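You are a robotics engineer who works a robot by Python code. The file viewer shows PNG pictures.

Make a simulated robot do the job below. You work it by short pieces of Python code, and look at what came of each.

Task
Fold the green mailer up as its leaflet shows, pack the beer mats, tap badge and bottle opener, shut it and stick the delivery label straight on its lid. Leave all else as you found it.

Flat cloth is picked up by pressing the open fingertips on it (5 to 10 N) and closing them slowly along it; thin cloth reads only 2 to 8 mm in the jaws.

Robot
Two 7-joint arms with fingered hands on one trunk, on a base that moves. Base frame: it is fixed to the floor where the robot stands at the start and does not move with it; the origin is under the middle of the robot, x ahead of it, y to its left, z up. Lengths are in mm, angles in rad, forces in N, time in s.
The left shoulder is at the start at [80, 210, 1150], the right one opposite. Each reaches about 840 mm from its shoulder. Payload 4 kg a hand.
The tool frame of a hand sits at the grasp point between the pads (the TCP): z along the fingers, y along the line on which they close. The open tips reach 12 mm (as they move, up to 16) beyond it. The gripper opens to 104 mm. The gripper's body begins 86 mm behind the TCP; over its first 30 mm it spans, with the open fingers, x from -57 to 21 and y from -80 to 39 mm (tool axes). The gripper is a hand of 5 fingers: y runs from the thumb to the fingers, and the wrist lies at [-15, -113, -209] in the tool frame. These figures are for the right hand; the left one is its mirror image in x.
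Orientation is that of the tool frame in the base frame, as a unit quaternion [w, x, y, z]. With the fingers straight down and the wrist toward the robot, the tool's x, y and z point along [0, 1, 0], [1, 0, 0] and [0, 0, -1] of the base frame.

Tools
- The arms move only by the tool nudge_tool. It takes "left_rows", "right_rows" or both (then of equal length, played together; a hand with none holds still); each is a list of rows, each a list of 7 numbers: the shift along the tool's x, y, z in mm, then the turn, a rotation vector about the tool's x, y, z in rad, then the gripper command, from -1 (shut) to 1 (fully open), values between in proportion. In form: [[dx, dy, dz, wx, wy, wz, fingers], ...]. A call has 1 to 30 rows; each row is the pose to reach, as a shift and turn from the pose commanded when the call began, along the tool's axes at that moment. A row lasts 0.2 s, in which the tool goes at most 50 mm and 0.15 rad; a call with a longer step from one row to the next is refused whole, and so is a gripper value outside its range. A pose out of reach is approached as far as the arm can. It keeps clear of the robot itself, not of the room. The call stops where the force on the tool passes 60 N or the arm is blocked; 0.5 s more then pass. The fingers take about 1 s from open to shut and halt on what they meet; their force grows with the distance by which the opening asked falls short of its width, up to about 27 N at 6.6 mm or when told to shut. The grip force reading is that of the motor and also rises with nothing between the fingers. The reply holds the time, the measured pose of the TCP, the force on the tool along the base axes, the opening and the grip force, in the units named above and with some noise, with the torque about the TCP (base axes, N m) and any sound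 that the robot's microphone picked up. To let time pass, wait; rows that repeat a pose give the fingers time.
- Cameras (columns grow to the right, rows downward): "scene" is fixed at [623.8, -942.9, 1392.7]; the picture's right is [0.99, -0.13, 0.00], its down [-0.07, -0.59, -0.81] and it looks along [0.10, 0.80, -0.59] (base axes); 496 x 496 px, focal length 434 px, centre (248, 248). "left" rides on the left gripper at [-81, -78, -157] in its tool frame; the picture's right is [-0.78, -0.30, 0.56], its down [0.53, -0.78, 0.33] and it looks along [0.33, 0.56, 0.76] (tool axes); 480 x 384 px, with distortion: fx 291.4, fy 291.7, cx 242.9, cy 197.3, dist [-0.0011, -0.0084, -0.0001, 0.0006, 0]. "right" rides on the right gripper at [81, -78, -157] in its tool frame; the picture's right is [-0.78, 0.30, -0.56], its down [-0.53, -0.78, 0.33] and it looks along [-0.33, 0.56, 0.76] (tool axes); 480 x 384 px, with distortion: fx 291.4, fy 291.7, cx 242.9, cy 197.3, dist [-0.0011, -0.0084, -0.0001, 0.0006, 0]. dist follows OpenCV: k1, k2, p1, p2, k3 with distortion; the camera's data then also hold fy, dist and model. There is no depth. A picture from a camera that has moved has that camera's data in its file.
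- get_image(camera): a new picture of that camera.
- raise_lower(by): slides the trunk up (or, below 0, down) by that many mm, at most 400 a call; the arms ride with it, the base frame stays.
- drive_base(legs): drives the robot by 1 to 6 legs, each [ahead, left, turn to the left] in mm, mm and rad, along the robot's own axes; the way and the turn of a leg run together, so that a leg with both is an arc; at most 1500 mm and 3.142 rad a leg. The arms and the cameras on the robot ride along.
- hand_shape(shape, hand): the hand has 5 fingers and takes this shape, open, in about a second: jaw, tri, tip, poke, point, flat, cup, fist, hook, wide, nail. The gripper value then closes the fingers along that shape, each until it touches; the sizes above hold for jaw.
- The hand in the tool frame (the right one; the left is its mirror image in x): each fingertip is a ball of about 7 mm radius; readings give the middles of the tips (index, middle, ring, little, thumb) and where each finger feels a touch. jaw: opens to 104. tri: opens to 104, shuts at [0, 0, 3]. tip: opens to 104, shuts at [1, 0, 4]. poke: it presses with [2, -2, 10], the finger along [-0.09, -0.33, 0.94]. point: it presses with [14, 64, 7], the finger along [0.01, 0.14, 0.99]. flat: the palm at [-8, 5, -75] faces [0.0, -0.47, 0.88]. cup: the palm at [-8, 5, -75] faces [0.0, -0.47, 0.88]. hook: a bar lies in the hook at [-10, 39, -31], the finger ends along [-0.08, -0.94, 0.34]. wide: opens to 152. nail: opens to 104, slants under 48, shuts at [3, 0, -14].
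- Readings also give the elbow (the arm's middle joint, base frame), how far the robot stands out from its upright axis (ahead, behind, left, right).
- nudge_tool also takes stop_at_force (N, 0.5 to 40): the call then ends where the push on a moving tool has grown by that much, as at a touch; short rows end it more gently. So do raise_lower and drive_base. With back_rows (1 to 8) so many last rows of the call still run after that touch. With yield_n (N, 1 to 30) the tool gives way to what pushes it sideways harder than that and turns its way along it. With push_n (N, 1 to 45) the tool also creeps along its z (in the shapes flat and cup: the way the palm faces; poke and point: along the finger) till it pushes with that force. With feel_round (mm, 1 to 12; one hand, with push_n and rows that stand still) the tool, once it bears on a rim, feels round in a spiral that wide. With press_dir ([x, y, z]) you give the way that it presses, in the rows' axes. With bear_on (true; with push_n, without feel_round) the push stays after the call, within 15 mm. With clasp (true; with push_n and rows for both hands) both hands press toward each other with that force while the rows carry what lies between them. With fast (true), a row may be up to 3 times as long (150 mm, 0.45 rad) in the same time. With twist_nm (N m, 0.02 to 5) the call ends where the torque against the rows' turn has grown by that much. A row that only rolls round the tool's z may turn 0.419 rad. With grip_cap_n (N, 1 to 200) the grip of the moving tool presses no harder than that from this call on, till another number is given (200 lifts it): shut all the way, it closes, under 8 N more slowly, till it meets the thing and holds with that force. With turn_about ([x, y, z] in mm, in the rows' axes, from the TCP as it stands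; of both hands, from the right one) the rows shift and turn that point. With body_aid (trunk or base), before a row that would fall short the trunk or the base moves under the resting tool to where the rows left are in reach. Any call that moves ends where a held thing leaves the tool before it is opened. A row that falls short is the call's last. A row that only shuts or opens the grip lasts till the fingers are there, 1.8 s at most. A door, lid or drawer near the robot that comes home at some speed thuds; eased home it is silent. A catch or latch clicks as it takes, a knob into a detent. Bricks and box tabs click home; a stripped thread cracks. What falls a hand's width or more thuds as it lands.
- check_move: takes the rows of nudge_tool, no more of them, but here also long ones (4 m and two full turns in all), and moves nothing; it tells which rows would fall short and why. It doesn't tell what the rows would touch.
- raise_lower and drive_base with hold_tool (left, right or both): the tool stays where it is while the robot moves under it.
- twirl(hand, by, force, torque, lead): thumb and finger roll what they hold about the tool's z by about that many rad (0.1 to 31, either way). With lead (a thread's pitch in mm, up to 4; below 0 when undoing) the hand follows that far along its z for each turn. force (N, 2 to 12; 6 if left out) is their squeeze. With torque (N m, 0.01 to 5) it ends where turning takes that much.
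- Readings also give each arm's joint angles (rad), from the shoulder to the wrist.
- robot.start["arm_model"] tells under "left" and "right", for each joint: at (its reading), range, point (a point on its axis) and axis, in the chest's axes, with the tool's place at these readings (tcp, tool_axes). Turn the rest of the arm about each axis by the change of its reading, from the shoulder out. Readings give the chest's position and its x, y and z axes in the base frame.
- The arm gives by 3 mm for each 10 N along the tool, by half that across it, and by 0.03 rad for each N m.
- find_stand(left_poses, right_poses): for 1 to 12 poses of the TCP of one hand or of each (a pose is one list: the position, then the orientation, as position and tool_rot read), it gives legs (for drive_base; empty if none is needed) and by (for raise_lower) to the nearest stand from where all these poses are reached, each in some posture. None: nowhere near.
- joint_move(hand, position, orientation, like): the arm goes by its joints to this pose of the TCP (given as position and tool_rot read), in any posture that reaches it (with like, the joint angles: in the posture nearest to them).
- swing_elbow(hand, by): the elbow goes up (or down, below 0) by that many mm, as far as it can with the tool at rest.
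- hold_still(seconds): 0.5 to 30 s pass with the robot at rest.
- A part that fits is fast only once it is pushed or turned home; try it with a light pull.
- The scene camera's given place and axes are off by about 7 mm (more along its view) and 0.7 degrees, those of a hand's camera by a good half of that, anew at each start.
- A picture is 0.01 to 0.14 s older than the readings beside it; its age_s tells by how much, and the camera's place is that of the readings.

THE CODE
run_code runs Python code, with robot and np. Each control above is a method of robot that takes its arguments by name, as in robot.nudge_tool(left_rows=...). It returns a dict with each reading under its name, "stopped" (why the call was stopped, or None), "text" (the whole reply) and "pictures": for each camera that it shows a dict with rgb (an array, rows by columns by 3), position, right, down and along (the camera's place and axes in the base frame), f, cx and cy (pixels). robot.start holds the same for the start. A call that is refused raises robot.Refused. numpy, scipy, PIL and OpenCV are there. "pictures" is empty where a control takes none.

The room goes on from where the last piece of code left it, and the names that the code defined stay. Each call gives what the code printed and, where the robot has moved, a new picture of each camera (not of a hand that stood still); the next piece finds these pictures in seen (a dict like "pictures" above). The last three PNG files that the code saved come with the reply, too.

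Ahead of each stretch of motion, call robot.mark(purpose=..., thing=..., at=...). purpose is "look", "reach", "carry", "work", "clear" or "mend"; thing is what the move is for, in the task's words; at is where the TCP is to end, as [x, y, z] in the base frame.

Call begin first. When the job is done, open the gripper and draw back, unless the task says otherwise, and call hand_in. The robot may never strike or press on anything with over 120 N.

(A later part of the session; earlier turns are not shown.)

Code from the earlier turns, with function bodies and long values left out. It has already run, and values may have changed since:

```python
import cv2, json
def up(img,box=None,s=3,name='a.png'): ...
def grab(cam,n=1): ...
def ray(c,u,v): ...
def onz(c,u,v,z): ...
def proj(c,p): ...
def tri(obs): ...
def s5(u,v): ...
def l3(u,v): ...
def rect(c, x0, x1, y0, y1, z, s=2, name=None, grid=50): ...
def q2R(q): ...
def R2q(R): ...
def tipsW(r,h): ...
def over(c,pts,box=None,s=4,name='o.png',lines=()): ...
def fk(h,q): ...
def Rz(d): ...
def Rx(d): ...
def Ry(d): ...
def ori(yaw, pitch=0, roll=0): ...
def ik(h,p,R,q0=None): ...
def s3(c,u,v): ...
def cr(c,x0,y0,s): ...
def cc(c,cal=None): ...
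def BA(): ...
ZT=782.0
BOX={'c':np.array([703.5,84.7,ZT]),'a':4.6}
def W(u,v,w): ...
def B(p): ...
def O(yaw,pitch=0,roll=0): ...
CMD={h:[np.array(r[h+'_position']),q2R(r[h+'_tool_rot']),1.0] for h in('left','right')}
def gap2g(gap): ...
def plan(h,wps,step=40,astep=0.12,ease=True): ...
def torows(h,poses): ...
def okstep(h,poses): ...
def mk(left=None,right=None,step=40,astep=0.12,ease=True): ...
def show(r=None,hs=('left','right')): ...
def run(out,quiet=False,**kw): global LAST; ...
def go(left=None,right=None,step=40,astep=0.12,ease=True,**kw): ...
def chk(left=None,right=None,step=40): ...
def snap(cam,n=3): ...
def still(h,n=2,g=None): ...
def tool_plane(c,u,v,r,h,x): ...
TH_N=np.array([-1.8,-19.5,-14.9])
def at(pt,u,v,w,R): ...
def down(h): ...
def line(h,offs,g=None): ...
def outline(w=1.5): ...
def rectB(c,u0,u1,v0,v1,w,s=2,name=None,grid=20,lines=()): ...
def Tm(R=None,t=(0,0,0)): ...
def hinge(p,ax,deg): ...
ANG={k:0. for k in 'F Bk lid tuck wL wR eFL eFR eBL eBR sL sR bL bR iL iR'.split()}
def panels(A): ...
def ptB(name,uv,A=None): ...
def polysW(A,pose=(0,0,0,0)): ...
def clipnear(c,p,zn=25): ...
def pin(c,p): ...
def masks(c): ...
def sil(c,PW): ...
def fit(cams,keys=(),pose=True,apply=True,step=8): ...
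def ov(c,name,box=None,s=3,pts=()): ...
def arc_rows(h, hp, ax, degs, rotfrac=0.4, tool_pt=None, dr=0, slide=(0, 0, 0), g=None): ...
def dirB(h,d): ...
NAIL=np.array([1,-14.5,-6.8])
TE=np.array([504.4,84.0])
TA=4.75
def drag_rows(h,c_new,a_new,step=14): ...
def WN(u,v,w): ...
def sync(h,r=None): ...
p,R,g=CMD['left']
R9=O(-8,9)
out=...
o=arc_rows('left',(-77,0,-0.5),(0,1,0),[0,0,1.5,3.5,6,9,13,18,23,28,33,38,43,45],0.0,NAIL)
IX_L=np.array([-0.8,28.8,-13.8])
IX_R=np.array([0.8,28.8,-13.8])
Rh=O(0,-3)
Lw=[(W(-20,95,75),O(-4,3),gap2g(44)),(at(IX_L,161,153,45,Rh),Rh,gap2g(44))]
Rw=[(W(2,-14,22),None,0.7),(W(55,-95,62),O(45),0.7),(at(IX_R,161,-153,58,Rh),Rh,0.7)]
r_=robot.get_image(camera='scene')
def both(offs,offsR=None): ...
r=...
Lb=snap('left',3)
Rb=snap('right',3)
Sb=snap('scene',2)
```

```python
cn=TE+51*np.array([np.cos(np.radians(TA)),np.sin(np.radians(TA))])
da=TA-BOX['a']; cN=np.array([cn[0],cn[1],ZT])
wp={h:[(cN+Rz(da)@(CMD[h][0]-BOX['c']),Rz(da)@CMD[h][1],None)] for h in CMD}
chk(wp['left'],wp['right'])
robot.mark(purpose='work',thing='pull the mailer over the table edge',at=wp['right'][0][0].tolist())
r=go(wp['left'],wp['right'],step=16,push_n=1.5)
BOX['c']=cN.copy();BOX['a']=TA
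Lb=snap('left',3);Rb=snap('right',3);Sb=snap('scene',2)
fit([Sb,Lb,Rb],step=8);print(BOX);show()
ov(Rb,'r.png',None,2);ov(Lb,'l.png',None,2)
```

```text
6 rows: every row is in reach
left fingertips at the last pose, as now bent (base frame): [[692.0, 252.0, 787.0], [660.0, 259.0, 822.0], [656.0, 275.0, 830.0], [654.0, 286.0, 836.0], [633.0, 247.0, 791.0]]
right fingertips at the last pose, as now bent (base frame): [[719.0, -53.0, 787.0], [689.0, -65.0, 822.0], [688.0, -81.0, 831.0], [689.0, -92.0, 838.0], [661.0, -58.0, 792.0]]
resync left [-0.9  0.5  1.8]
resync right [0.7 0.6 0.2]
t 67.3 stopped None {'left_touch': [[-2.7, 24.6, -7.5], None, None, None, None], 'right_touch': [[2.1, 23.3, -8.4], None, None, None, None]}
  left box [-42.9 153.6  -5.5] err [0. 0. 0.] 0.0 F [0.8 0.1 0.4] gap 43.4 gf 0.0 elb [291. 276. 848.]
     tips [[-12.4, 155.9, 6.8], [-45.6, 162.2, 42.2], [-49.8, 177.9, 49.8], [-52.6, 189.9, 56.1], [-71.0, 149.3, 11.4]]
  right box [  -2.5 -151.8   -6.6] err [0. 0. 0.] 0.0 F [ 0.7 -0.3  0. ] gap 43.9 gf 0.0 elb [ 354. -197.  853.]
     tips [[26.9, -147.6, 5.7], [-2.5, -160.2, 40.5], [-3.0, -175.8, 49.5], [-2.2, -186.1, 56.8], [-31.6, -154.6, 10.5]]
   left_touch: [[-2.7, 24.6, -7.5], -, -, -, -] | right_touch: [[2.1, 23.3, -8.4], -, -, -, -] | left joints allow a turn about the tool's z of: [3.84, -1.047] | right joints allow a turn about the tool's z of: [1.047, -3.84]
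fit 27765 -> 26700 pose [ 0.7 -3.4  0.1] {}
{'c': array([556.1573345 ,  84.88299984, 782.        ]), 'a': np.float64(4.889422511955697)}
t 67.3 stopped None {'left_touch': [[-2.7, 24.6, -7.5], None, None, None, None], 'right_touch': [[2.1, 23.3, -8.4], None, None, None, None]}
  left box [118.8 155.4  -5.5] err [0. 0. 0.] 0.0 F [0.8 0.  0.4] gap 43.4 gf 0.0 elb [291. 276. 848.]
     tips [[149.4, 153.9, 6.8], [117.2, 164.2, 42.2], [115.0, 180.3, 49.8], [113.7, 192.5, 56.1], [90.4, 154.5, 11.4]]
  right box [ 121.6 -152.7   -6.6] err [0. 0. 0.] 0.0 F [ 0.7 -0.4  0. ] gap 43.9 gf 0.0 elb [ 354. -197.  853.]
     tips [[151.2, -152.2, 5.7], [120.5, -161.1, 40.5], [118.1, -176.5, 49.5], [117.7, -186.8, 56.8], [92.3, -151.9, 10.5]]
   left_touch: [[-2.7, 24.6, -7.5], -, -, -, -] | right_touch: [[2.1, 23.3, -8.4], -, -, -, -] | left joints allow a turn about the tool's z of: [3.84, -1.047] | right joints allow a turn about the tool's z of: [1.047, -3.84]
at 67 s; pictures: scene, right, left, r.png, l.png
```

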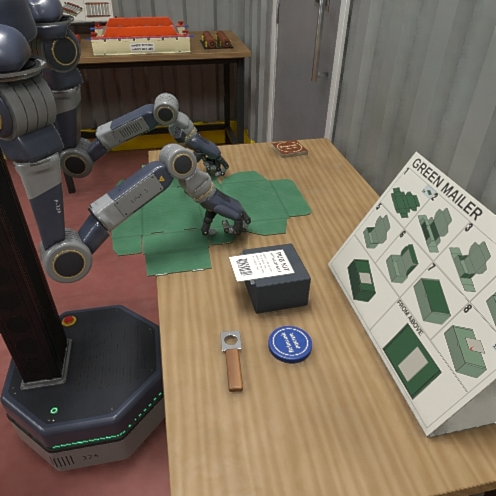

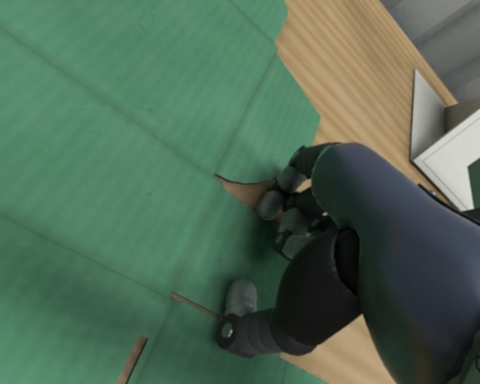

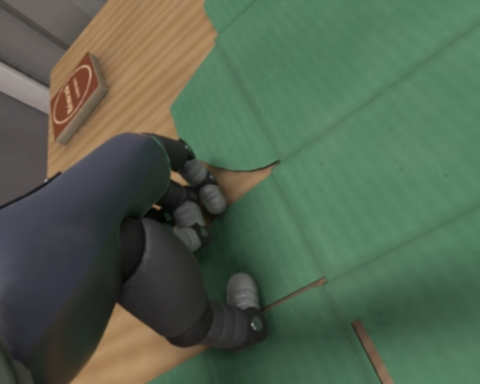

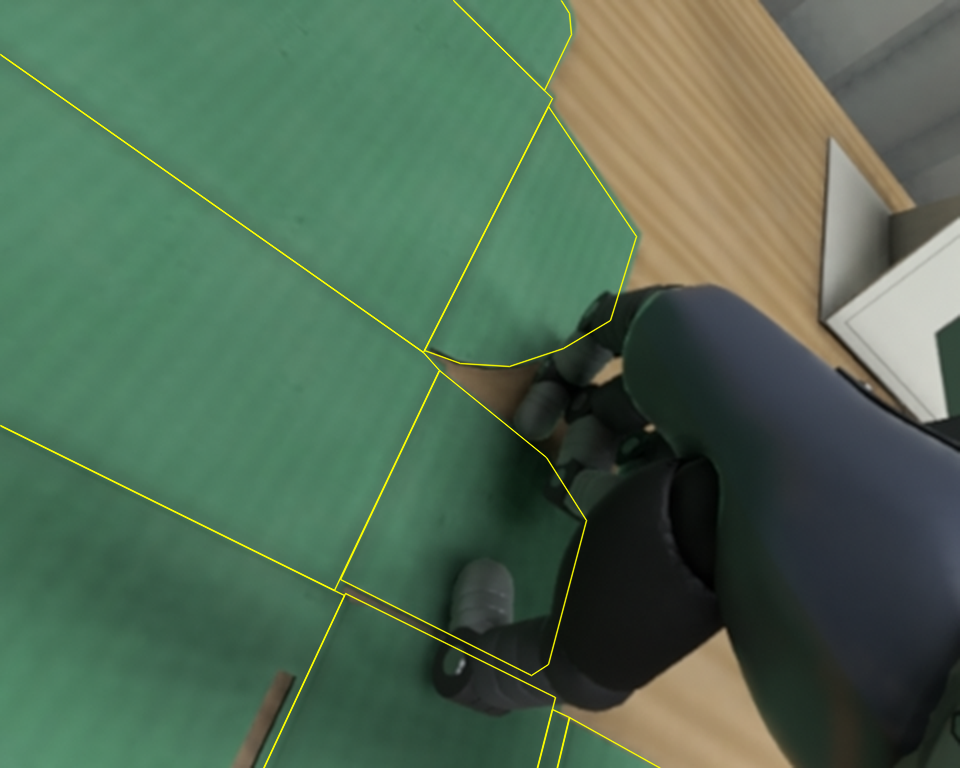

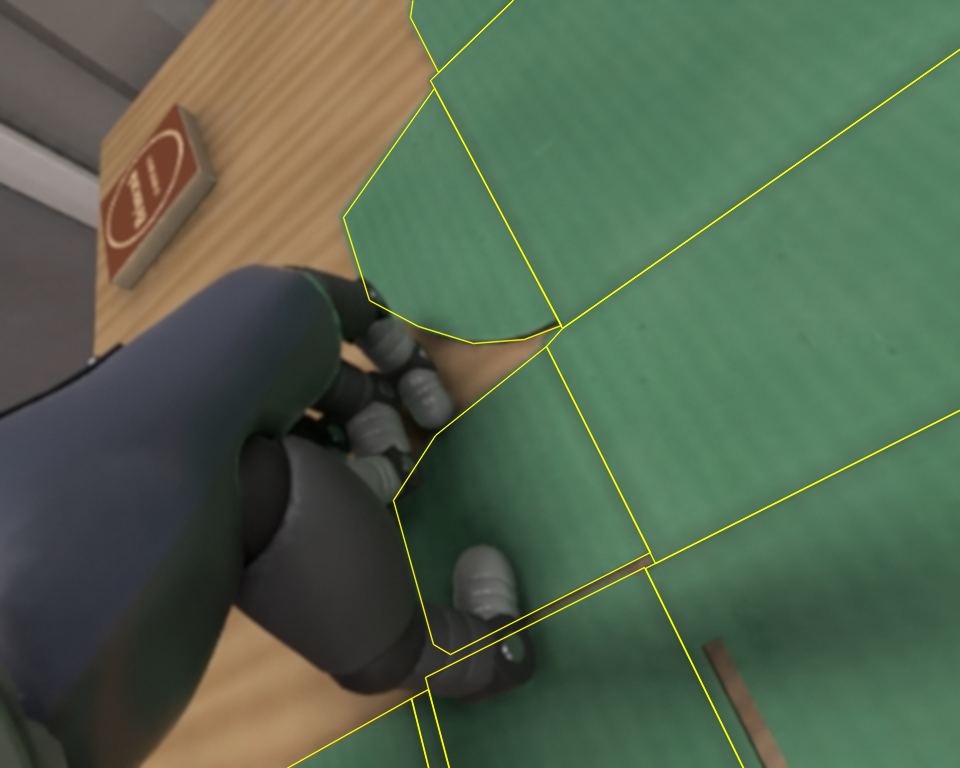

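```python
robot.mark(purpose='clear',thing='green mailer',at=(CMD['right'][0]+[-93,-7,50]).tolist())
r=robot.raise_lower(by=50); LAST=r; print(r['stopped'])
r=robot.drive_base(legs=[[-93,0,0]],hold_tool='left'); LAST=r; print(r['stopped'],r['robot x, y, heading'])
robot.mark(purpose='reach',thing='mailer lid and back wall',at=W(190,330,10).tolist())
r=robot.hand_shape(shape='flat',hand='left'); LAST=r; CMD['left'][2]=1.0
sync('left');sync('right');show();print(r['left_fingertips'])
Lb=snap('left',3);Rb=snap('right',3);Sb=snap('scene',2)
fit([Sb,Lb,Rb],step=4);print(BOX)
over(cc(Sb),tipsW(LAST,'left'),(130,90,300,220),7,'s.png')
```

```text
None
None [138.2, 35.1, 0.083]
t 71.8 stopped None {}
  left box [120.6 156.9  43.6] err [0. 0. 0.] 0.0 F [1.1 0.3 0.3] gap 95.9 gf 0.1 elb [292. 330. 919.]
     tips [[216.9, 146.7, 61.9], [223.6, 167.8, 55.1], [213.2, 190.2, 57.6], [188.6, 212.8, 67.5], [174.8, 108.4, 85.5]]
  right box [  29.6 -152.5   43.9] err [0. 0. 0.] 0.0 F [-0.6  0.1 -0.7] gap 43.8 gf 0.2 elb [ 261. -208.  904.]
     tips [[59.2, -151.9, 56.2], [28.5, -160.9, 91.0], [26.1, -176.3, 100.0], [25.7, -186.7, 107.2], [0.3, -151.7, 61.0]]
[[-10.2, 95.3, -23.0], [10.9, 102.3, -16.6], [33.3, 91.8, -18.7], [55.9, 66.7, -27.4], [-48.6, 52.1, -44.4]]
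fit 25940 -> 25152 pose [-1.2 -1.   0.3] {}
{'c': array([555.07106427,  83.795601  , 782.        ]), 'a': np.float64(5.1945455852542)}
at 72 s; pictures: scene, right, left, s.png
```

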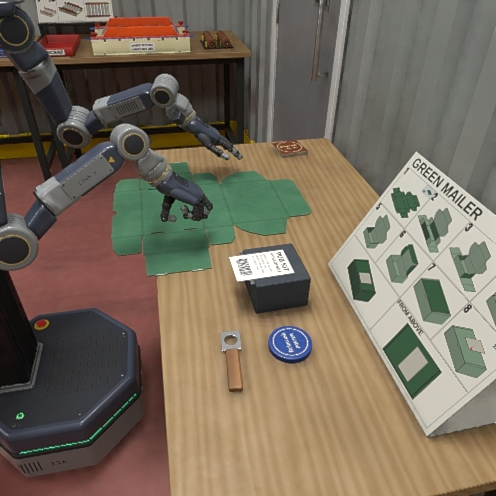

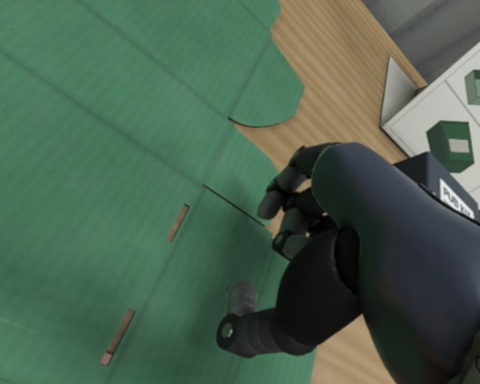

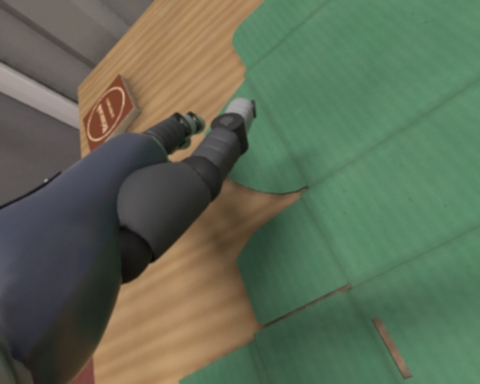

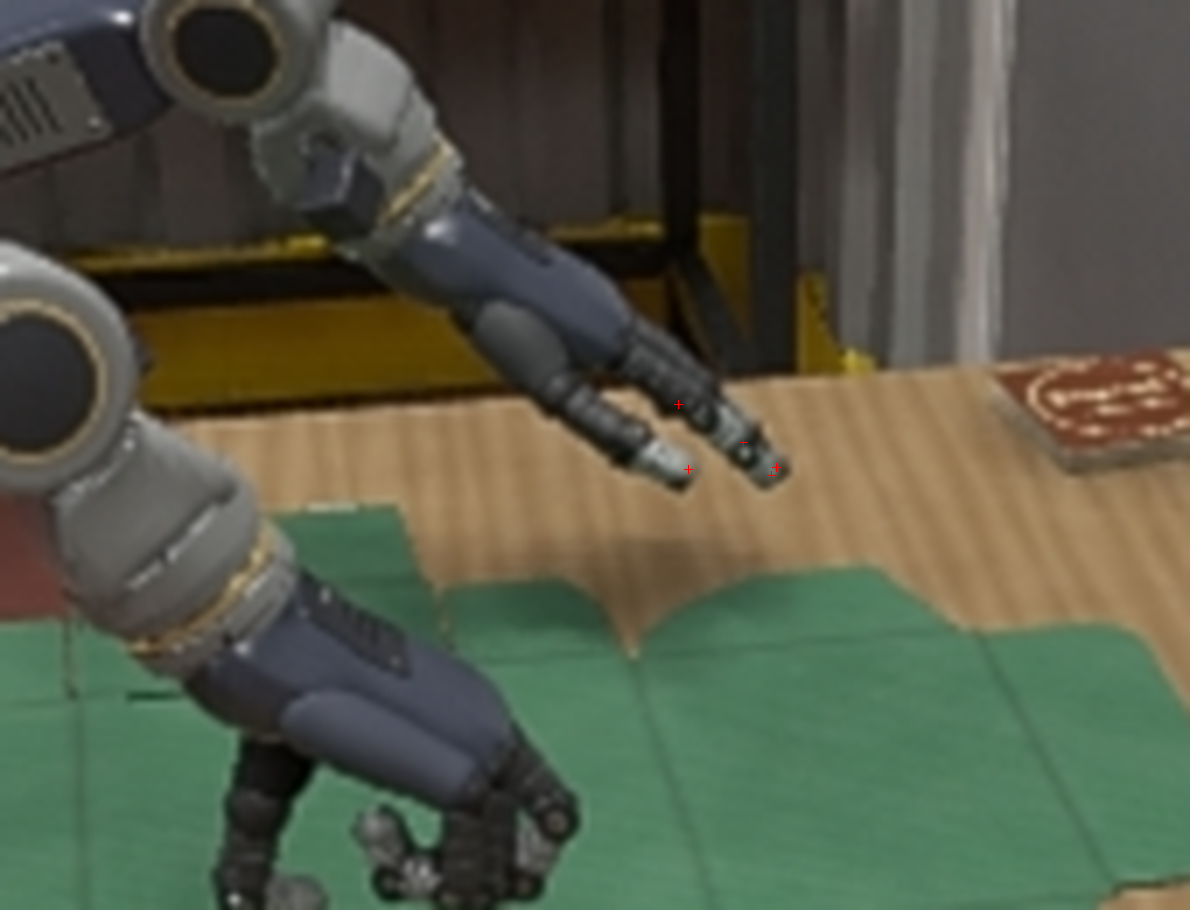

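```python
def OT(yaw,tu=0,tv=0,pitch=0,roll=0): return Rz(BOX['a'])@Ry(-tu)@Rx(tv)@ori(yaw,pitch,roll)
def chain(base,tip,L,bulge,ratio=0.8):
    base=np.array(base,float);tip=np.array(tip,float);d=tip-base;D=np.linalg.norm(d);e=d/D
    n=np.array(bulge,float);n-=e*(n@e);n/=np.linalg.norm(n)
    best=None
    for t in np.linspace(0,2.0,81):
        a=np.array([0,t,t*(1+ratio)]);xy=np.cumsum(np.c_[np.array(L)*np.cos(a),-np.array(L)*np.sin(a)],0);er=abs(np.linalg.norm(xy[-1])-D)
        if best is None or er<best[0]:best=(er,xy)
    xy=best[1];ph=np.arctan2(xy[-1,1],xy[-1,0]);c,s=np.cos(-ph),np.sin(-ph);xy=xy@np.array([[c,s],[-s,c]]);xy*=D/xy[-1,0]
    return [base]+[base+e*x+n*y for x,y in xy]
def handmodel(tips,h):
    sx=1 if h=='left' else -1; M=np.array([sx,1,1.]); tips=np.array(tips)*M; S=[]
    def cap(n,a,b,ra,rb,k=5):
        for t in np.linspace(0,1,k): S.append((n,(np.array(a)*(1-t)+np.array(b)*t)*M,ra*(1-t)+rb*t))
    for n,m,t,L in zip(['index','middle','ring','little'],[(-10,17,-82),(10,18,-82),(28,13,-84),(45,5,-88)],tips[:4],[(47,30,22),(47,32,22),(47,30,22),(42,26,20)]):
        c=chain(m,t,L,(0,0.8,-0.3) if t[2]<-35 and t[1]>30 else (0,1,0.3))
        cap(n+'P',c[0],c[1],10,10);cap(n+'M',c[1],c[2],10,9,4);cap(n,c[2],c[3],9,7.5,4)
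        cap('palm',m,(m[0]*0.6+6,-50,-140),13,20)
    c=chain((-8,-42,-108),tips[4],(52,36,28),(-0.3,-1,0),2.0)
    cap('thumbB',c[0],c[1],20,15);cap('thumbM',c[1],c[2],12,10,4);cap('thumb',c[2],c[3],10,8,4)
    cap('wrist',(15,-70,-155),(15,-113,-209),38,45,4);cap('wrist',(15,-113,-209),(15,-155,-265),45,52,3);cap('cam',(-81,-80,-163),(-40,-85,-175),24,15,3)
    return [s[0] for s in S],np.array([s[1] for s in S]),np.array([s[2] for s in S])
def pdist(P,poly):
    # signed 2D distance of points to polygon (negative inside)
    c=np.array(poly,np.float32); return np.array([-cv2.pointPolygonTest(c,(float(x),float(y)),True) for x,y in P])
def clear(hm,p,R,A=None,thr=6,tilt=0):
    names,C,rad=hm; X=B(p+C@R.T); res={}
    ue=(TE-BOX['c'][:2])@np.array([np.cos(np.radians(TA)),np.sin(np.radians(TA))])
    G=hinge((ue,0),(0,-1,0),tilt)
    for k,(T,l) in panels(ANG if A is None else A).items():
        T=G@T; Q=(X-T[:3,3])@T[:3,:3]; Q[:,2]+=0.6; d2=np.maximum(pdist(Q[:,:2],l),0); d=np.hypot(d2,Q[:,2])-rad-1.2
        i=d.argmin()
        if d[i]<thr: res[k]=(names[i],round(float(d[i]),1),'+' if Q[i,2]>0 else '-')
    d=np.hypot(np.maximum(ue-X[:,0],0),np.maximum(X[:,2]+2,0))-rad; i=d.argmin()
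    if d[i]<thr: res['table']=(names[i],round(float(d[i]),1))
    return res
def hh(hmL,pL,RL,hmR,pR,RR):
    a=pL+hmL[1]@RL.T;b=pR+hmR[1]@RR.T;d=np.linalg.norm(a[:,None]-b[None],axis=2)-hmL[2][:,None]-hmR[2][None];i,j=np.unravel_index(d.argmin(),d.shape);return hmL[0][i],hmR[0][j],round(float(d[i,j]))
FLAT_L=np.array(LAST['left_fingertips']); HFL=handmodel(FLAT_L,'left'); FI=FLAT_L[0]
NR90=[[0.5,52,2],[-9.4,-3.4,-45.3],[-24.5,-6.5,-53.1],[-37.6,-9.3,-54.8],[0,-52,2]]; HNR=handmodel(NR90,'right')
def A_(**k): d=dict(ANG); d.update(k); return d
Rl=O(-75,12)
print('in',clear(HFL,at(FI,212,142,17,Rl),Rl,tilt=9,thr=12))
print('wait',clear(HFL,at(FI,205,200,17,Rl),Rl,thr=12))
Rhold=OT(88,25); phold=W(-14,-22,10)
for th in (8,15,30,45,60,75,90,105,115,122):
    yaw=-75-20*min(th/70,1); R=O(yaw,12-6*min(th/60,1))
    A=A_(Bk=th); n=np.array([-np.sin(np.radians(th)),0,np.cos(np.radians(th))])
    q=ptB('wL',(212-10*min(th/60,1),140),A)-n*(10+9*max(np.cos(np.radians(th)),0)**2)
    print(th,np.round(q),clear(HFL,at(FI,*q,R),R,A,thr=10),'| R',clear(HNR,phold,Rhold,A,thr=5),hh(HFL,at(FI,*q,R),R,HNR,phold,Rhold))
```

```text
in {'wL': ('indexM', -5.8, '-'), 'table': ('ring', 6.6)}
wait {'table': ('ring', 6.6)}
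8 [212. 140.  -0.] {'wL': ('indexM', -9.6, '+'), 'table': ('middle', -7.5)} | R {'base': ('thumb', -1.2, '+'), 'table': ('thumb', 1.4)} ('thumb', 'index', 214)
15 [210. 140.  17.] {'wL': ('indexM', -8.9, '+'), 'table': ('middle', 6.0)} | R {'base': ('thumb', -1.2, '+'), 'table': ('thumb', 1.4)} ('thumb', 'index', 215)
30 [198. 140.  50.] {'wL': ('indexM', -8.4, '+')} | R {'base': ('thumb', -1.2, '+'), 'table': ('thumb', 1.4)} ('thumb', 'index', 216)
45 [177. 140.  80.] {'wL': ('indexM', -9.6, '+')} | R {'base': ('thumb', -1.2, '+'), 'table': ('thumb', 1.4)} ('index', 'littleP', 206)
60 [150. 140. 102.] {'wL': ('indexM', -10.4, '+')} | R {'base': ('thumb', -1.2, '+'), 'table': ('thumb', 1.4)} ('index', 'littleP', 187)
75 [120. 140. 118.] {'wL': ('indexM', -4.9, '-')} | R {'base': ('thumb', -1.2, '+'), 'table': ('thumb', 1.4)} ('index', 'littleP', 168)
90 [ 87. 140. 125.] {'wL': ('indexM', 0.7, '-')} | R {'base': ('thumb', -1.2, '+'), 'table': ('thumb', 1.4)} ('index', 'littleP', 151)
105 [ 54. 140. 123.] {'wL': ('index', 0.7, '-')} | R {'base': ('thumb', -1.2, '+'), 'table': ('thumb', 1.4)} ('middle', 'littleP', 135)
115 [ 33. 140. 118.] {'wL': ('index', 0.7, '-')} | R {'base': ('thumb', -1.2, '+'), 'table': ('thumb', 1.4)} ('middle', 'littleP', 125)
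122 [ 19. 140. 111.] {'wL': ('index', 0.7, '-')} | R {'base': ('thumb', -1.2, '+'), 'lid': ('wrist', -2.0, '+'), 'tuck': ('wrist', -1.9, '+'), 'wR': ('wrist', -1.1, '+'), 'table': ('thumb', 1.4)} ('middle', 'littleP', 119)
at 72 s; pictures: none, as the robot has not moved
```

```python
def touchpose(hm,tp,R,panel,uv,A,side=-1,gap=0):
    # place tool point tp off the panel's point uv, on the given side, so that the hand just touches the panel
    T,l=panels(A)[panel]; n=T[:3,2]*side; q0=ptB(panel,uv,A); names,C,rad=hm
    for d in np.arange(45,0,-0.5):
        p=at(tp,*(q0+n*d),R); X=B(p+C@R.T); Q=(X-T[:3,3])@T[:3,:3]; Q[:,2]+=0.6
        if (np.hypot(np.maximum(pdist(Q[:,:2],l),0),Q[:,2])-rad-1.2).min()<gap: break
    return p,d
Rl=O(-75,21)
for tl_ in(9,11,13): print('in',tl_,clear(HFL,at(FI,212,144,11,Rl),Rl,tilt=tl_,thr=14))
print('wait',clear(HFL,at(FI,200,196,11,Rl),Rl,thr=14))
LP=[]
for th in (13,20,30,40,50,60,70,80,90,100,108,115):
    f=min((th-13)/60,1); R=O(-75-20*f,21-12*f); A=A_(Bk=th)
    p,d=touchpose(HFL,FI,R,'wL',(214-10*f,144-6*f),A); LP.append((th,p,R))
    q=ik('left',np.array(LAST['chest axes'])@(p-LAST['chest position']),np.array(LAST['chest axes'])@R,np.array(LAST['left_joint angles']))
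    print(th,d,np.round(B(p+R@FI)),clear(HFL,p,R,A,thr=10),round(q[1]),round(q[2],2),np.round(q[3]+LAST['chest position']))
Rp=O(88)
Lw=[(at(FI,215,185,60,O(-35,8)),O(-35,8)),(at(FI,201,198,30,Rl),Rl),(at(FI,200,196,11,Rl),Rl)]
Rw=[(W(-40,-100,45),O(45),gap2g(70)),(W(-110,-22,22),Rp,gap2g(90))]
chk(Lw,Rw)
```

```text
in 9 {'wL': ('indexM', 5.2, '-'), 'table': ('little', -0.6)}
in 11 {'wL': ('indexM', 13.9, '-'), 'table': ('little', -0.6)}
in 13 {'table': ('little', -0.6)}
wait {'wL': ('middle', 12.8, '+'), 'table': ('little', -0.6)}
13 25.5 [216. 144.   6.] {'wL': ('indexM', -0.3, '-'), 'table': ('little', -5.7)} 23 0.0 [ 454.  336. 1029.]
20 26.5 [214. 143.  22.] {'wL': ('indexM', -0.3, '-')} 19 0.0 [ 459.  340. 1037.]
30 29.0 [208. 142.  42.] {'wL': ('indexM', -0.1, '-')} 15 0.0 [ 466.  343. 1050.]
40 28.5 [197. 141.  63.] {'wL': ('indexM', -0.2, '-')} 7 0.0 [ 472.  346. 1063.]
50 26.0 [181. 140.  84.] {'wL': ('indexM', -0.3, '-')} 0 0.12 [ 465.  365. 1065.]
60 22.5 [161. 139. 101.] {'wL': ('indexM', -0.0, '-')} 0 0.37 [ 447.  397. 1065.]
70 17.0 [137. 138. 114.] {'wL': ('indexM', -0.5, '-')} 0 0.43 [ 432.  422. 1071.]
80 12.5 [111. 138. 123.] {'wL': ('indexM', -0.2, '-')} 0 0.45 [ 411.  445. 1071.]
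90 9.0 [ 86. 138. 127.] {'wL': ('index', -0.3, '-')} 0 0.48 [ 387.  464. 1068.]
100 9.0 [ 64. 138. 127.] {'wL': ('index', -0.3, '-')} 0 0.5 [ 367.  476. 1064.]
108 9.0 [ 46. 138. 124.] {'wL': ('index', -0.3, '-')} 0 0.51 [ 351.  483. 1060.]
115 9.0 [ 31. 138. 119.] {'wL': ('index', -0.3, '-')} 0 0.53 [ 337.  488. 1056.]
14 rows: left hand would fall short: row 13, 14 (row 13: joint 4 at its end (1 is at the shoulder); short by 12.0 mm and 0.087 rad; the last pose is in reach with the trunk moved by -100.0 mm; with body_aid the robot looks for a place from which the rows are in reach)
left fingertips at the last pose, as now bent (base frame): [[735.0, 296.0, 793.0], [759.0, 294.0, 789.0], [776.0, 313.0, 788.0], [788.0, 345.0, 788.0], [684.0, 329.0, 799.0]]
right fingertips at the last pose, as now bent (base frame): [[444.0, 81.0, 817.0], [455.0, 49.0, 850.0], [472.0, 47.0, 858.0], [483.0, 46.0, 865.0], [447.0, 22.0, 818.0]]
at 72 s; pictures: scene
```

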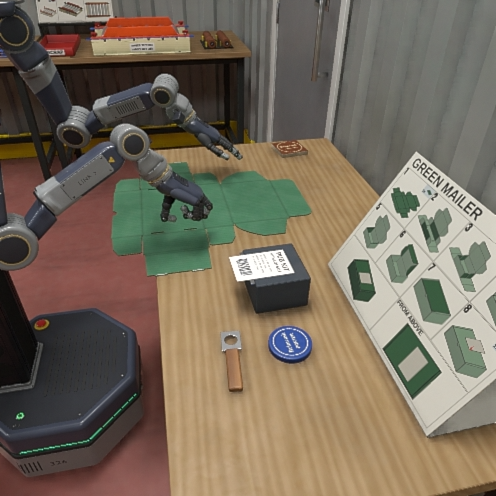

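```python
def reach(h,p,R):
    Cx=np.array(LAST['chest axes']); q=ik(h,Cx@(p-LAST['chest position']),Cx@R,np.array(LAST[h+'_joint angles']))
    return round(q[1]),round(q[2],2),np.round(Cx.T@q[3]+LAST['chest position']).tolist()
for yaw in(-55,-62,-68):
  for roll in (0,-7):
    Rl=O(yaw,18,roll)
    print(yaw,roll,'in',clear(HFL,at(FI,214,144,11,Rl),Rl,tilt=10.5,thr=14),'wait',clear(HFL,at(FI,196,192,11,Rl),Rl,thr=10),reach('left',at(FI,214,144,11,Rl),Rl))
```

```text
-55 0 in {'wL': ('indexM', 8.8, '-'), 'eBL': ('thumbM', 6.2, '-'), 'table': ('ring', 0.3)} wait {'table': ('ring', 0.3)} (0, np.float64(0.75), [321.0, 389.0, 956.0])
-55 -7 in {'wL': ('indexM', 9.5, '-'), 'eBL': ('thumb', 8.4, '-'), 'table': ('little', -6.8)} wait {'table': ('little', -6.8)} (0, np.float64(0.57), [346.0, 392.0, 971.0])
-62 0 in {'wL': ('indexM', 9.3, '-'), 'eBL': ('thumb', 13.1, '-'), 'table': ('ring', 0.3)} wait {'table': ('ring', 0.3)} (0, np.float64(0.52), [356.0, 393.0, 978.0])
-62 -7 in {'wL': ('indexM', 9.8, '-'), 'eBL': ('thumb', 13.0, '-'), 'table': ('little', -6.8)} wait {'table': ('little', -6.8)} (0, np.float64(0.26), [391.0, 381.0, 1000.0])
-68 0 in {'wL': ('indexM', 9.5, '-'), 'table': ('ring', 0.3)} wait {'table': ('ring', 0.3)} (0, np.float64(0.24), [397.0, 381.0, 1004.0])
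-68 -7 in {'wL': ('indexM', 9.8, '-'), 'table': ('little', -6.8)} wait {'wL': ('middle', 9.9, '+'), 'table': ('little', -6.8)} (9, np.float64(0.0), [428.0, 365.0, 1030.0])
at 72 s; pictures: none, as the robot has not moved
```

```python
Rl=O(-62,18,5)
print('in',clear(HFL,at(FI,214,144,12,Rl),Rl,tilt=10.5,thr=14),'wait',clear(HFL,at(FI,192,190,12,Rl),Rl,thr=14))
def lidpath():
    LP=[]
    for th in (14,20,30,40,50,60,70,80,90,100,108,115):
        f=min((th-14)/55,1); R=O(-62-33*f,18-9*f,5-5*f); A=A_(Bk=th)
        p,d=touchpose(HFL,FI,R,'wL',(214-10*f,144-6*f),A); LP.append((th,p,R))
    return LP
for th,p,R in lidpath(): print(th,np.round(B(p+R@FI)),clear(HFL,p,R,A_(Bk=th),thr=10),reach('left',p,R))
Lw=[(at(FI,208,180,52,O(-32,8,2)),O(-32,8,2)),(at(FI,193,192,28,Rl),Rl),(at(FI,192,191,12,Rl),Rl)]
Rw=[(W(-40,-100,42),O(45),gap2g(70)),(W(-110,-22,20),O(88),gap2g(90))]
chk(Lw,Rw)
```

```text
in {'wL': ('indexM', 8.2, '-'), 'eBL': ('thumbM', 11.8, '-'), 'table': ('middle', 4.3)} wait {'table': ('middle', 4.3)}
14 [217. 144.   5.] {'wL': ('indexM', -0.0, '-'), 'eBL': ('thumb', 8.1, '-'), 'table': ('middle', -2.6)} (0, np.float64(0.61), [342.0, 390.0, 968.0])
20 [215. 143.  18.] {'wL': ('indexM', -0.2, '-'), 'eBL': ('thumb', 8.9, '-')} (0, np.float64(0.56), [355.0, 398.0, 981.0])
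30 [210. 142.  38.] {'wL': ('indexM', -0.1, '-')} (0, np.float64(0.48), [379.0, 401.0, 1001.0])
40 [200. 141.  60.] {'wL': ('indexM', -0.4, '-')} (0, np.float64(0.43), [395.0, 409.0, 1024.0])
50 [183. 140.  81.] {'wL': ('indexM', -0.1, '-')} (0, np.float64(0.42), [405.0, 418.0, 1044.0])
60 [162. 139. 100.] {'wL': ('indexM', -0.4, '-')} (0, np.float64(0.46), [408.0, 428.0, 1061.0])
70 [136. 138. 114.] {'wL': ('indexM', -0.1, '-')} (0, np.float64(0.42), [405.0, 441.0, 1073.0])
80 [111. 138. 123.] {'wL': ('indexM', -0.2, '-')} (0, np.float64(0.45), [378.0, 465.0, 1071.0])
90 [ 86. 138. 127.] {'wL': ('index', -0.3, '-')} (0, np.float64(0.48), [352.0, 482.0, 1067.0])
100 [ 64. 138. 127.] {'wL': ('index', -0.3, '-')} (0, np.float64(0.5), [331.0, 492.0, 1064.0])
108 [ 46. 138. 124.] {'wL': ('index', -0.3, '-')} (0, np.float64(0.51), [315.0, 498.0, 1060.0])
115 [ 31. 138. 119.] {'wL': ('index', -0.3, '-')} (0, np.float64(0.53), [301.0, 502.0, 1056.0])
14 rows: every row is in reach
left fingertips at the last pose, as now bent (base frame): [[728.0, 290.0, 794.0], [751.0, 295.0, 792.0], [763.0, 317.0, 793.0], [767.0, 352.0, 796.0], [669.0, 308.0, 800.0]]
right fingertips at the last pose, as now bent (base frame): [[444.0, 81.0, 815.0], [455.0, 49.0, 848.0], [471.0, 47.0, 856.0], [483.0, 46.0, 863.0], [447.0, 22.0, 816.0]]
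at 72 s; pictures: scene
```

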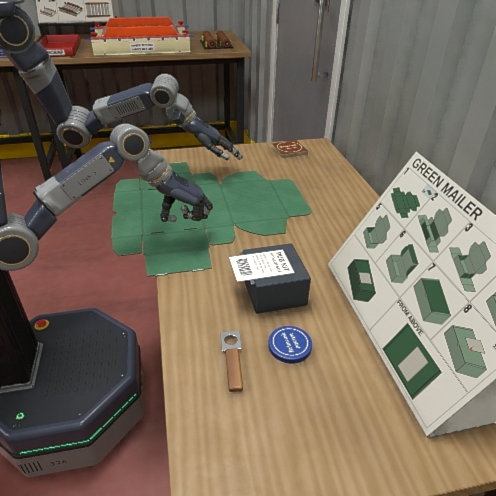

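```python
robot.mark(purpose='reach',thing='mailer lid and overhang',at=Lw[-1][0].tolist())
r=go(Lw,Rw,step=36); assert not r['stopped']
sync('left');sync('right')
tw=B(tipsW(r,'right'))[[0,4],2].min(); d=tw-8.5+12
robot.mark(purpose='work',thing='tip the mailer so its lid lifts',at=W(-110,-22,-1).tolist())
r=run(line('right',[(0,0,-d*k) for k in(.25,.5,.68,.84,1)]))
Lb=snap('left',3);Rb=snap('right',3);Sb=snap('scene',2)
up(Sb['rgb'],(90,110,340,300),5,'s.png');up(Lb['rgb'],None,2,'l.png')
```

```text
t 75.8 stopped None {}
  left box [162.8 270.7 -38.5] err [-0.6 -0.1 -0.1] 0.006 F [ 0.1  0.2 -0.4] gap 0.0 gf 0.1 elb [317. 395. 957.]
     tips [[190.2, 191.4, 9.2], [215.7, 191.6, 13.4], [230.2, 210.6, 16.9], [236.0, 243.3, 23.4], [143.1, 213.4, 20.4]]
  right box [-110.7  -22.6   18.3] err [-0.6 -0.6 -1.7] 0.008 F [-0.3  0.5 -0.4] gap 87.0 gf 0.1 elb [ 206. -163.  899.]
     tips [[-108.5, 30.2, 14.6], [-101.7, -26.7, 65.2], [-86.3, -30.2, 73.7], [-75.8, -31.4, 80.8], [-112.8, -75.5, 15.1]]
   left joints allow a turn about the tool's z of: [0.698, -3.84] | right joints allow a turn about the tool's z of: [0.349, -3.316]
t 77.0 stopped None {'right_touch': [[-1.0, 52.3, 10.2], None, None, None, None]}
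  left box [162.9 270.5 -38.5] err [ 0.1 -0.2  0. ] 0.0 F [-0.8  0.7  0.4] gap 0.0 gf 0.1 elb [317. 395. 957.]
     tips [[190.3, 191.1, 9.2], [215.8, 191.4, 13.4], [230.3, 210.4, 16.9], [236.1, 243.1, 23.4], [143.2, 213.2, 20.4]]
  right box [-112.4  -21.7    0.8] err [-1.8  0.7  0.6] 0.003 F [0.9 0.7 2.6] gap 92.2 gf 0.0 elb [ 196. -159.  898.]
     tips [[-110.3, 31.0, -2.8], [-103.5, -26.0, 47.7], [-88.1, -29.4, 56.3], [-77.7, -30.6, 63.3], [-114.4, -74.7, -2.5]]
   right_touch: [[-1.0, 52.3, 10.2], -, -, -, -] | right joints allow a turn about the tool's z of: [0.349, -3.316]
at 77 s; pictures: scene, right, left, s.png, l.png
```

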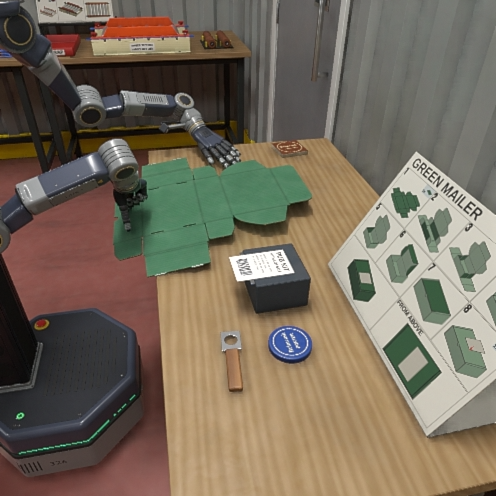

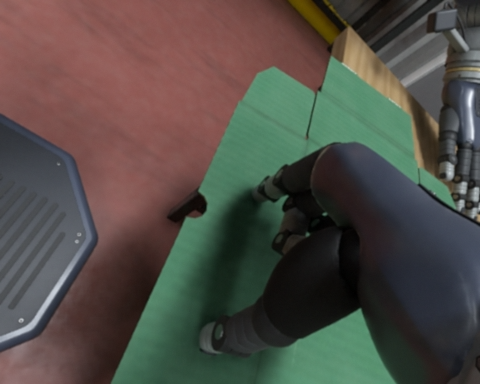

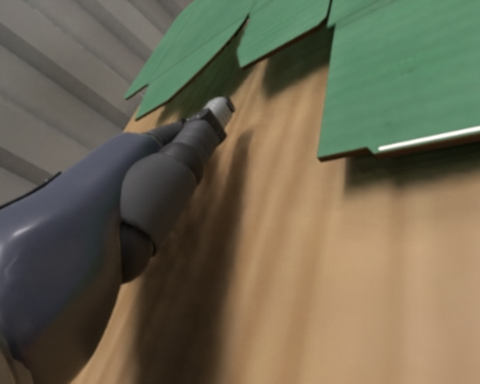

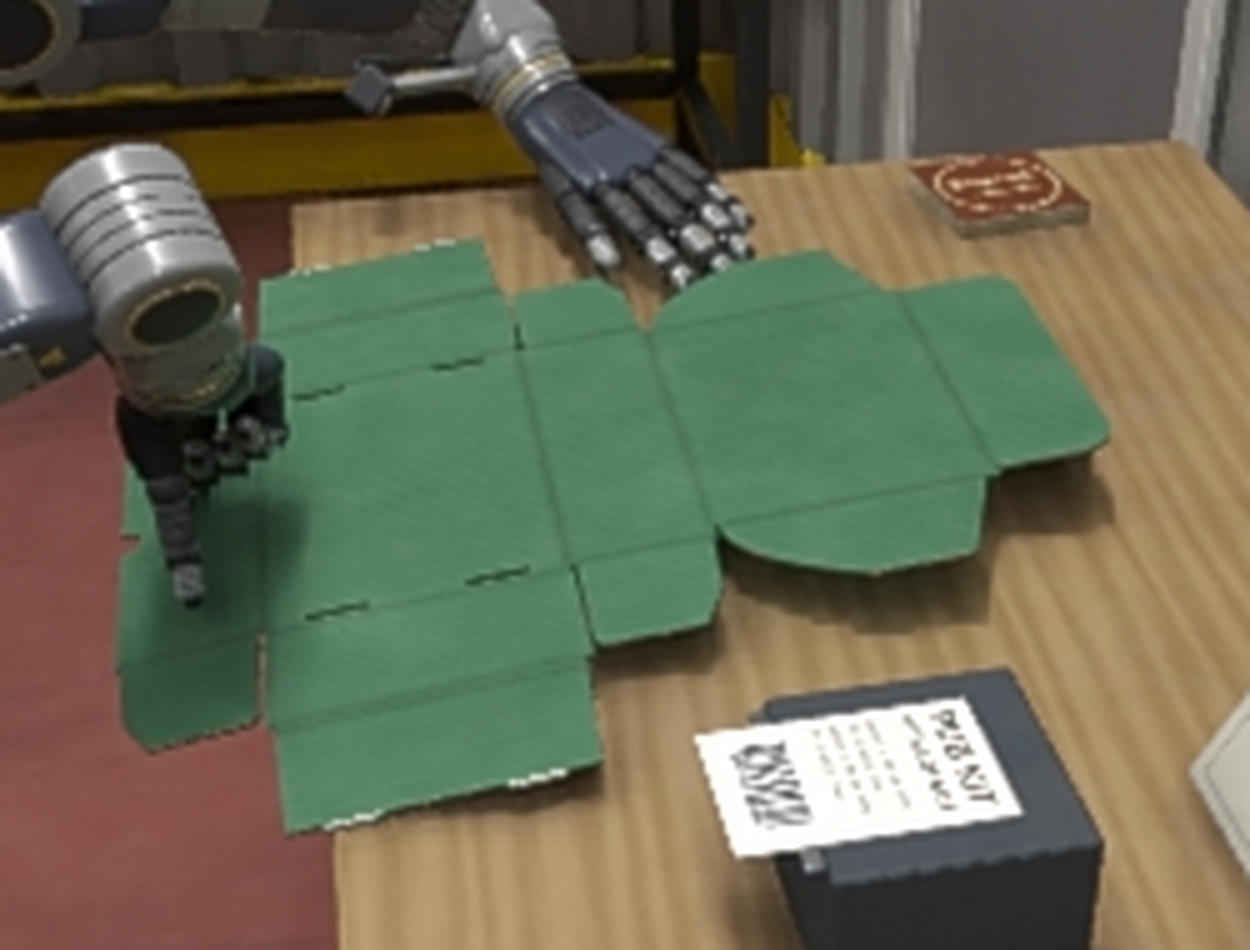

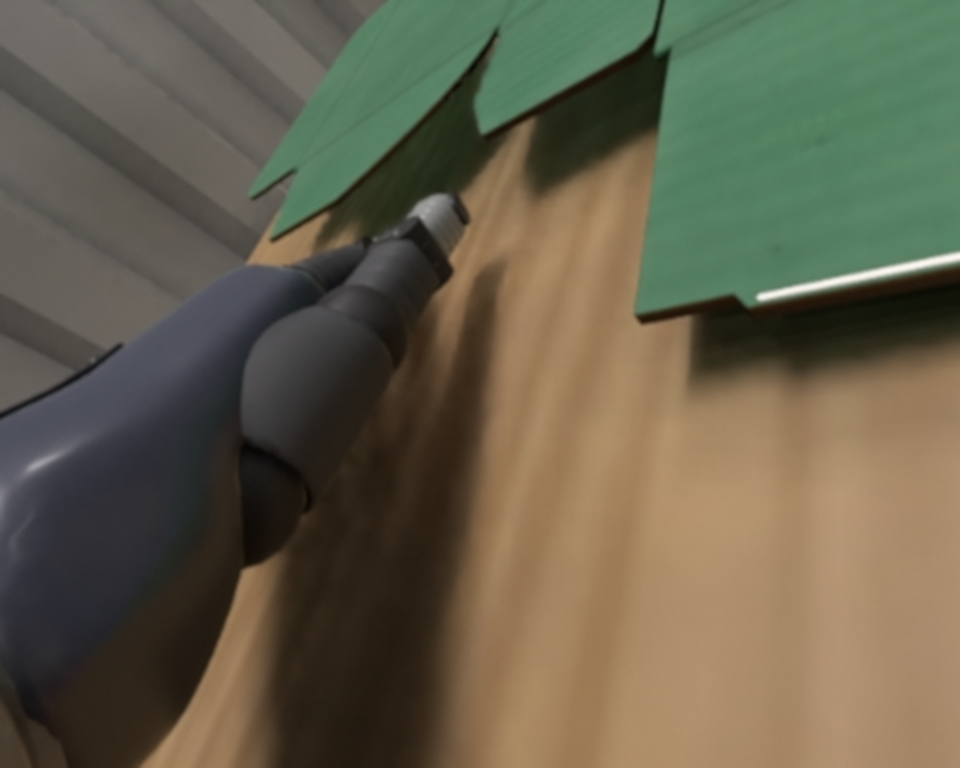

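```python
s_=cr(cc(Sb),90,110,5); l_=cr(cc(Lb),0,0,2)
for a,b in [((826,252),(272,238)),((601,280),(484,133)),((481,239),(638,317))]:
    p,e=tri([s_(*a),l_(*b)]); print(np.round(B(p),1),e)
print(LAST['left_fingertips'])
```

```text
[270.5 168.6  39.2] [0.2, 0.2]
[133.6 183.8  25.4] [0.4, 0.4]
[ 69.8 271.3  18.5] [1.5, 1.5]
[[-11.7, 93.5, -20.9], [10.8, 106.1, -19.2], [33.1, 97.8, -23.6], [54.9, 75.1, -36.0], [-40.5, 57.3, -47.1]]
at 77 s; pictures: none, as the robot has not moved
```

```python
FLAT_L=np.array(LAST['left_fingertips']); HFL=handmodel(FLAT_L,'left'); FI=FLAT_L[0]
pin_=at(FI,214,145,11,Rl)
print('in',clear(HFL,pin_,Rl,tilt=10.5,thr=14))
for th,p,R in lidpath(): print(th,np.round(B(p+R@FI)),clear(HFL,p,R,A_(Bk=th),thr=10))
p0=CMD['left'][0]
out=line('right',[(0,0,-2.5),(0,0,-5)]+[(0,0,-5)]*4)
out['left']=[(p0+(pin_-p0)*k,Rl,1.0) for k in(0,.08,.3,.6,.88,1)]
robot.mark(purpose='reach',thing='under the mailer lid',at=pin_.tolist())
r=run(out); assert not r['stopped']
Sb=snap('scene',2);Lb=snap('left',2)
up(Sb['rgb'],(90,110,340,300),5,'s.png');up(Lb['rgb'],None,2,'l.png')
```

```text
in {'wL': ('indexM', 8.6, '-'), 'table': ('index', 5.5)}
14 [217. 144.   5.] {'wL': ('indexM', -0.3, '-'), 'table': ('index', -1.0)}
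20 [215. 143.  17.] {'wL': ('indexM', -0.2, '-')}
30 [210. 142.  37.] {'wL': ('indexM', -0.2, '-')}
40 [200. 141.  59.] {'wL': ('indexM', -0.3, '-')}
50 [183. 140.  81.] {'wL': ('indexM', -0.1, '-')}
60 [162. 139. 100.] {'wL': ('indexM', -0.1, '-')}
70 [154. 138. 107.] {'wL': ('thumb', -0.1, '-')}
80 [133. 138. 119.] {'wL': ('thumb', -0.1, '-')}
90 [109. 138. 127.] {'wL': ('thumb', -0.0, '-')}
100 [ 82. 138. 130.] {'wL': ('thumb', -0.1, '-')}
108 [ 61. 138. 128.] {'wL': ('thumb', -0.0, '-')}
115 [ 42. 138. 124.] {'wL': ('thumb', -0.1, '-')}
t 78.7 stopped None {'right_touch': [None, None, None, None, [-4.7, -58.1, 9.0]]}
  left box [187.3 223.5 -35. ] err [ 0.4 -0.9  1.7] 0.006 F [-0.9  0.2  0.1] gap 0.0 gf 0.0 elb [338. 387. 965.]
     tips [[213.9, 143.8, 12.6], [239.5, 143.8, 16.7], [254.2, 162.6, 20.1], [260.4, 195.2, 26.7], [167.1, 166.4, 23.9]]
  right box [-110.9  -22.3   -2.6] err [-0.3  0.2  2.2] 0.003 F [-0.3  0.3  1.6] gap 90.6 gf 0.0 elb [ 191. -154.  901.]
     tips [[-109.2, 35.8, -4.9], [-102.0, -26.4, 44.3], [-86.1, -30.0, 55.4], [-74.7, -32.0, 61.5], [-113.0, -75.3, -5.7]]
   right_touch: [-, -, -, -, [-4.7, -58.1, 9.0]] | left joints allow a turn about the tool's z of: [0.524, -3.665] | right joints allow a turn about the tool's z of: [0.349, -3.142]
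at 79 s; pictures: scene, right, left, s.png, l.png
```

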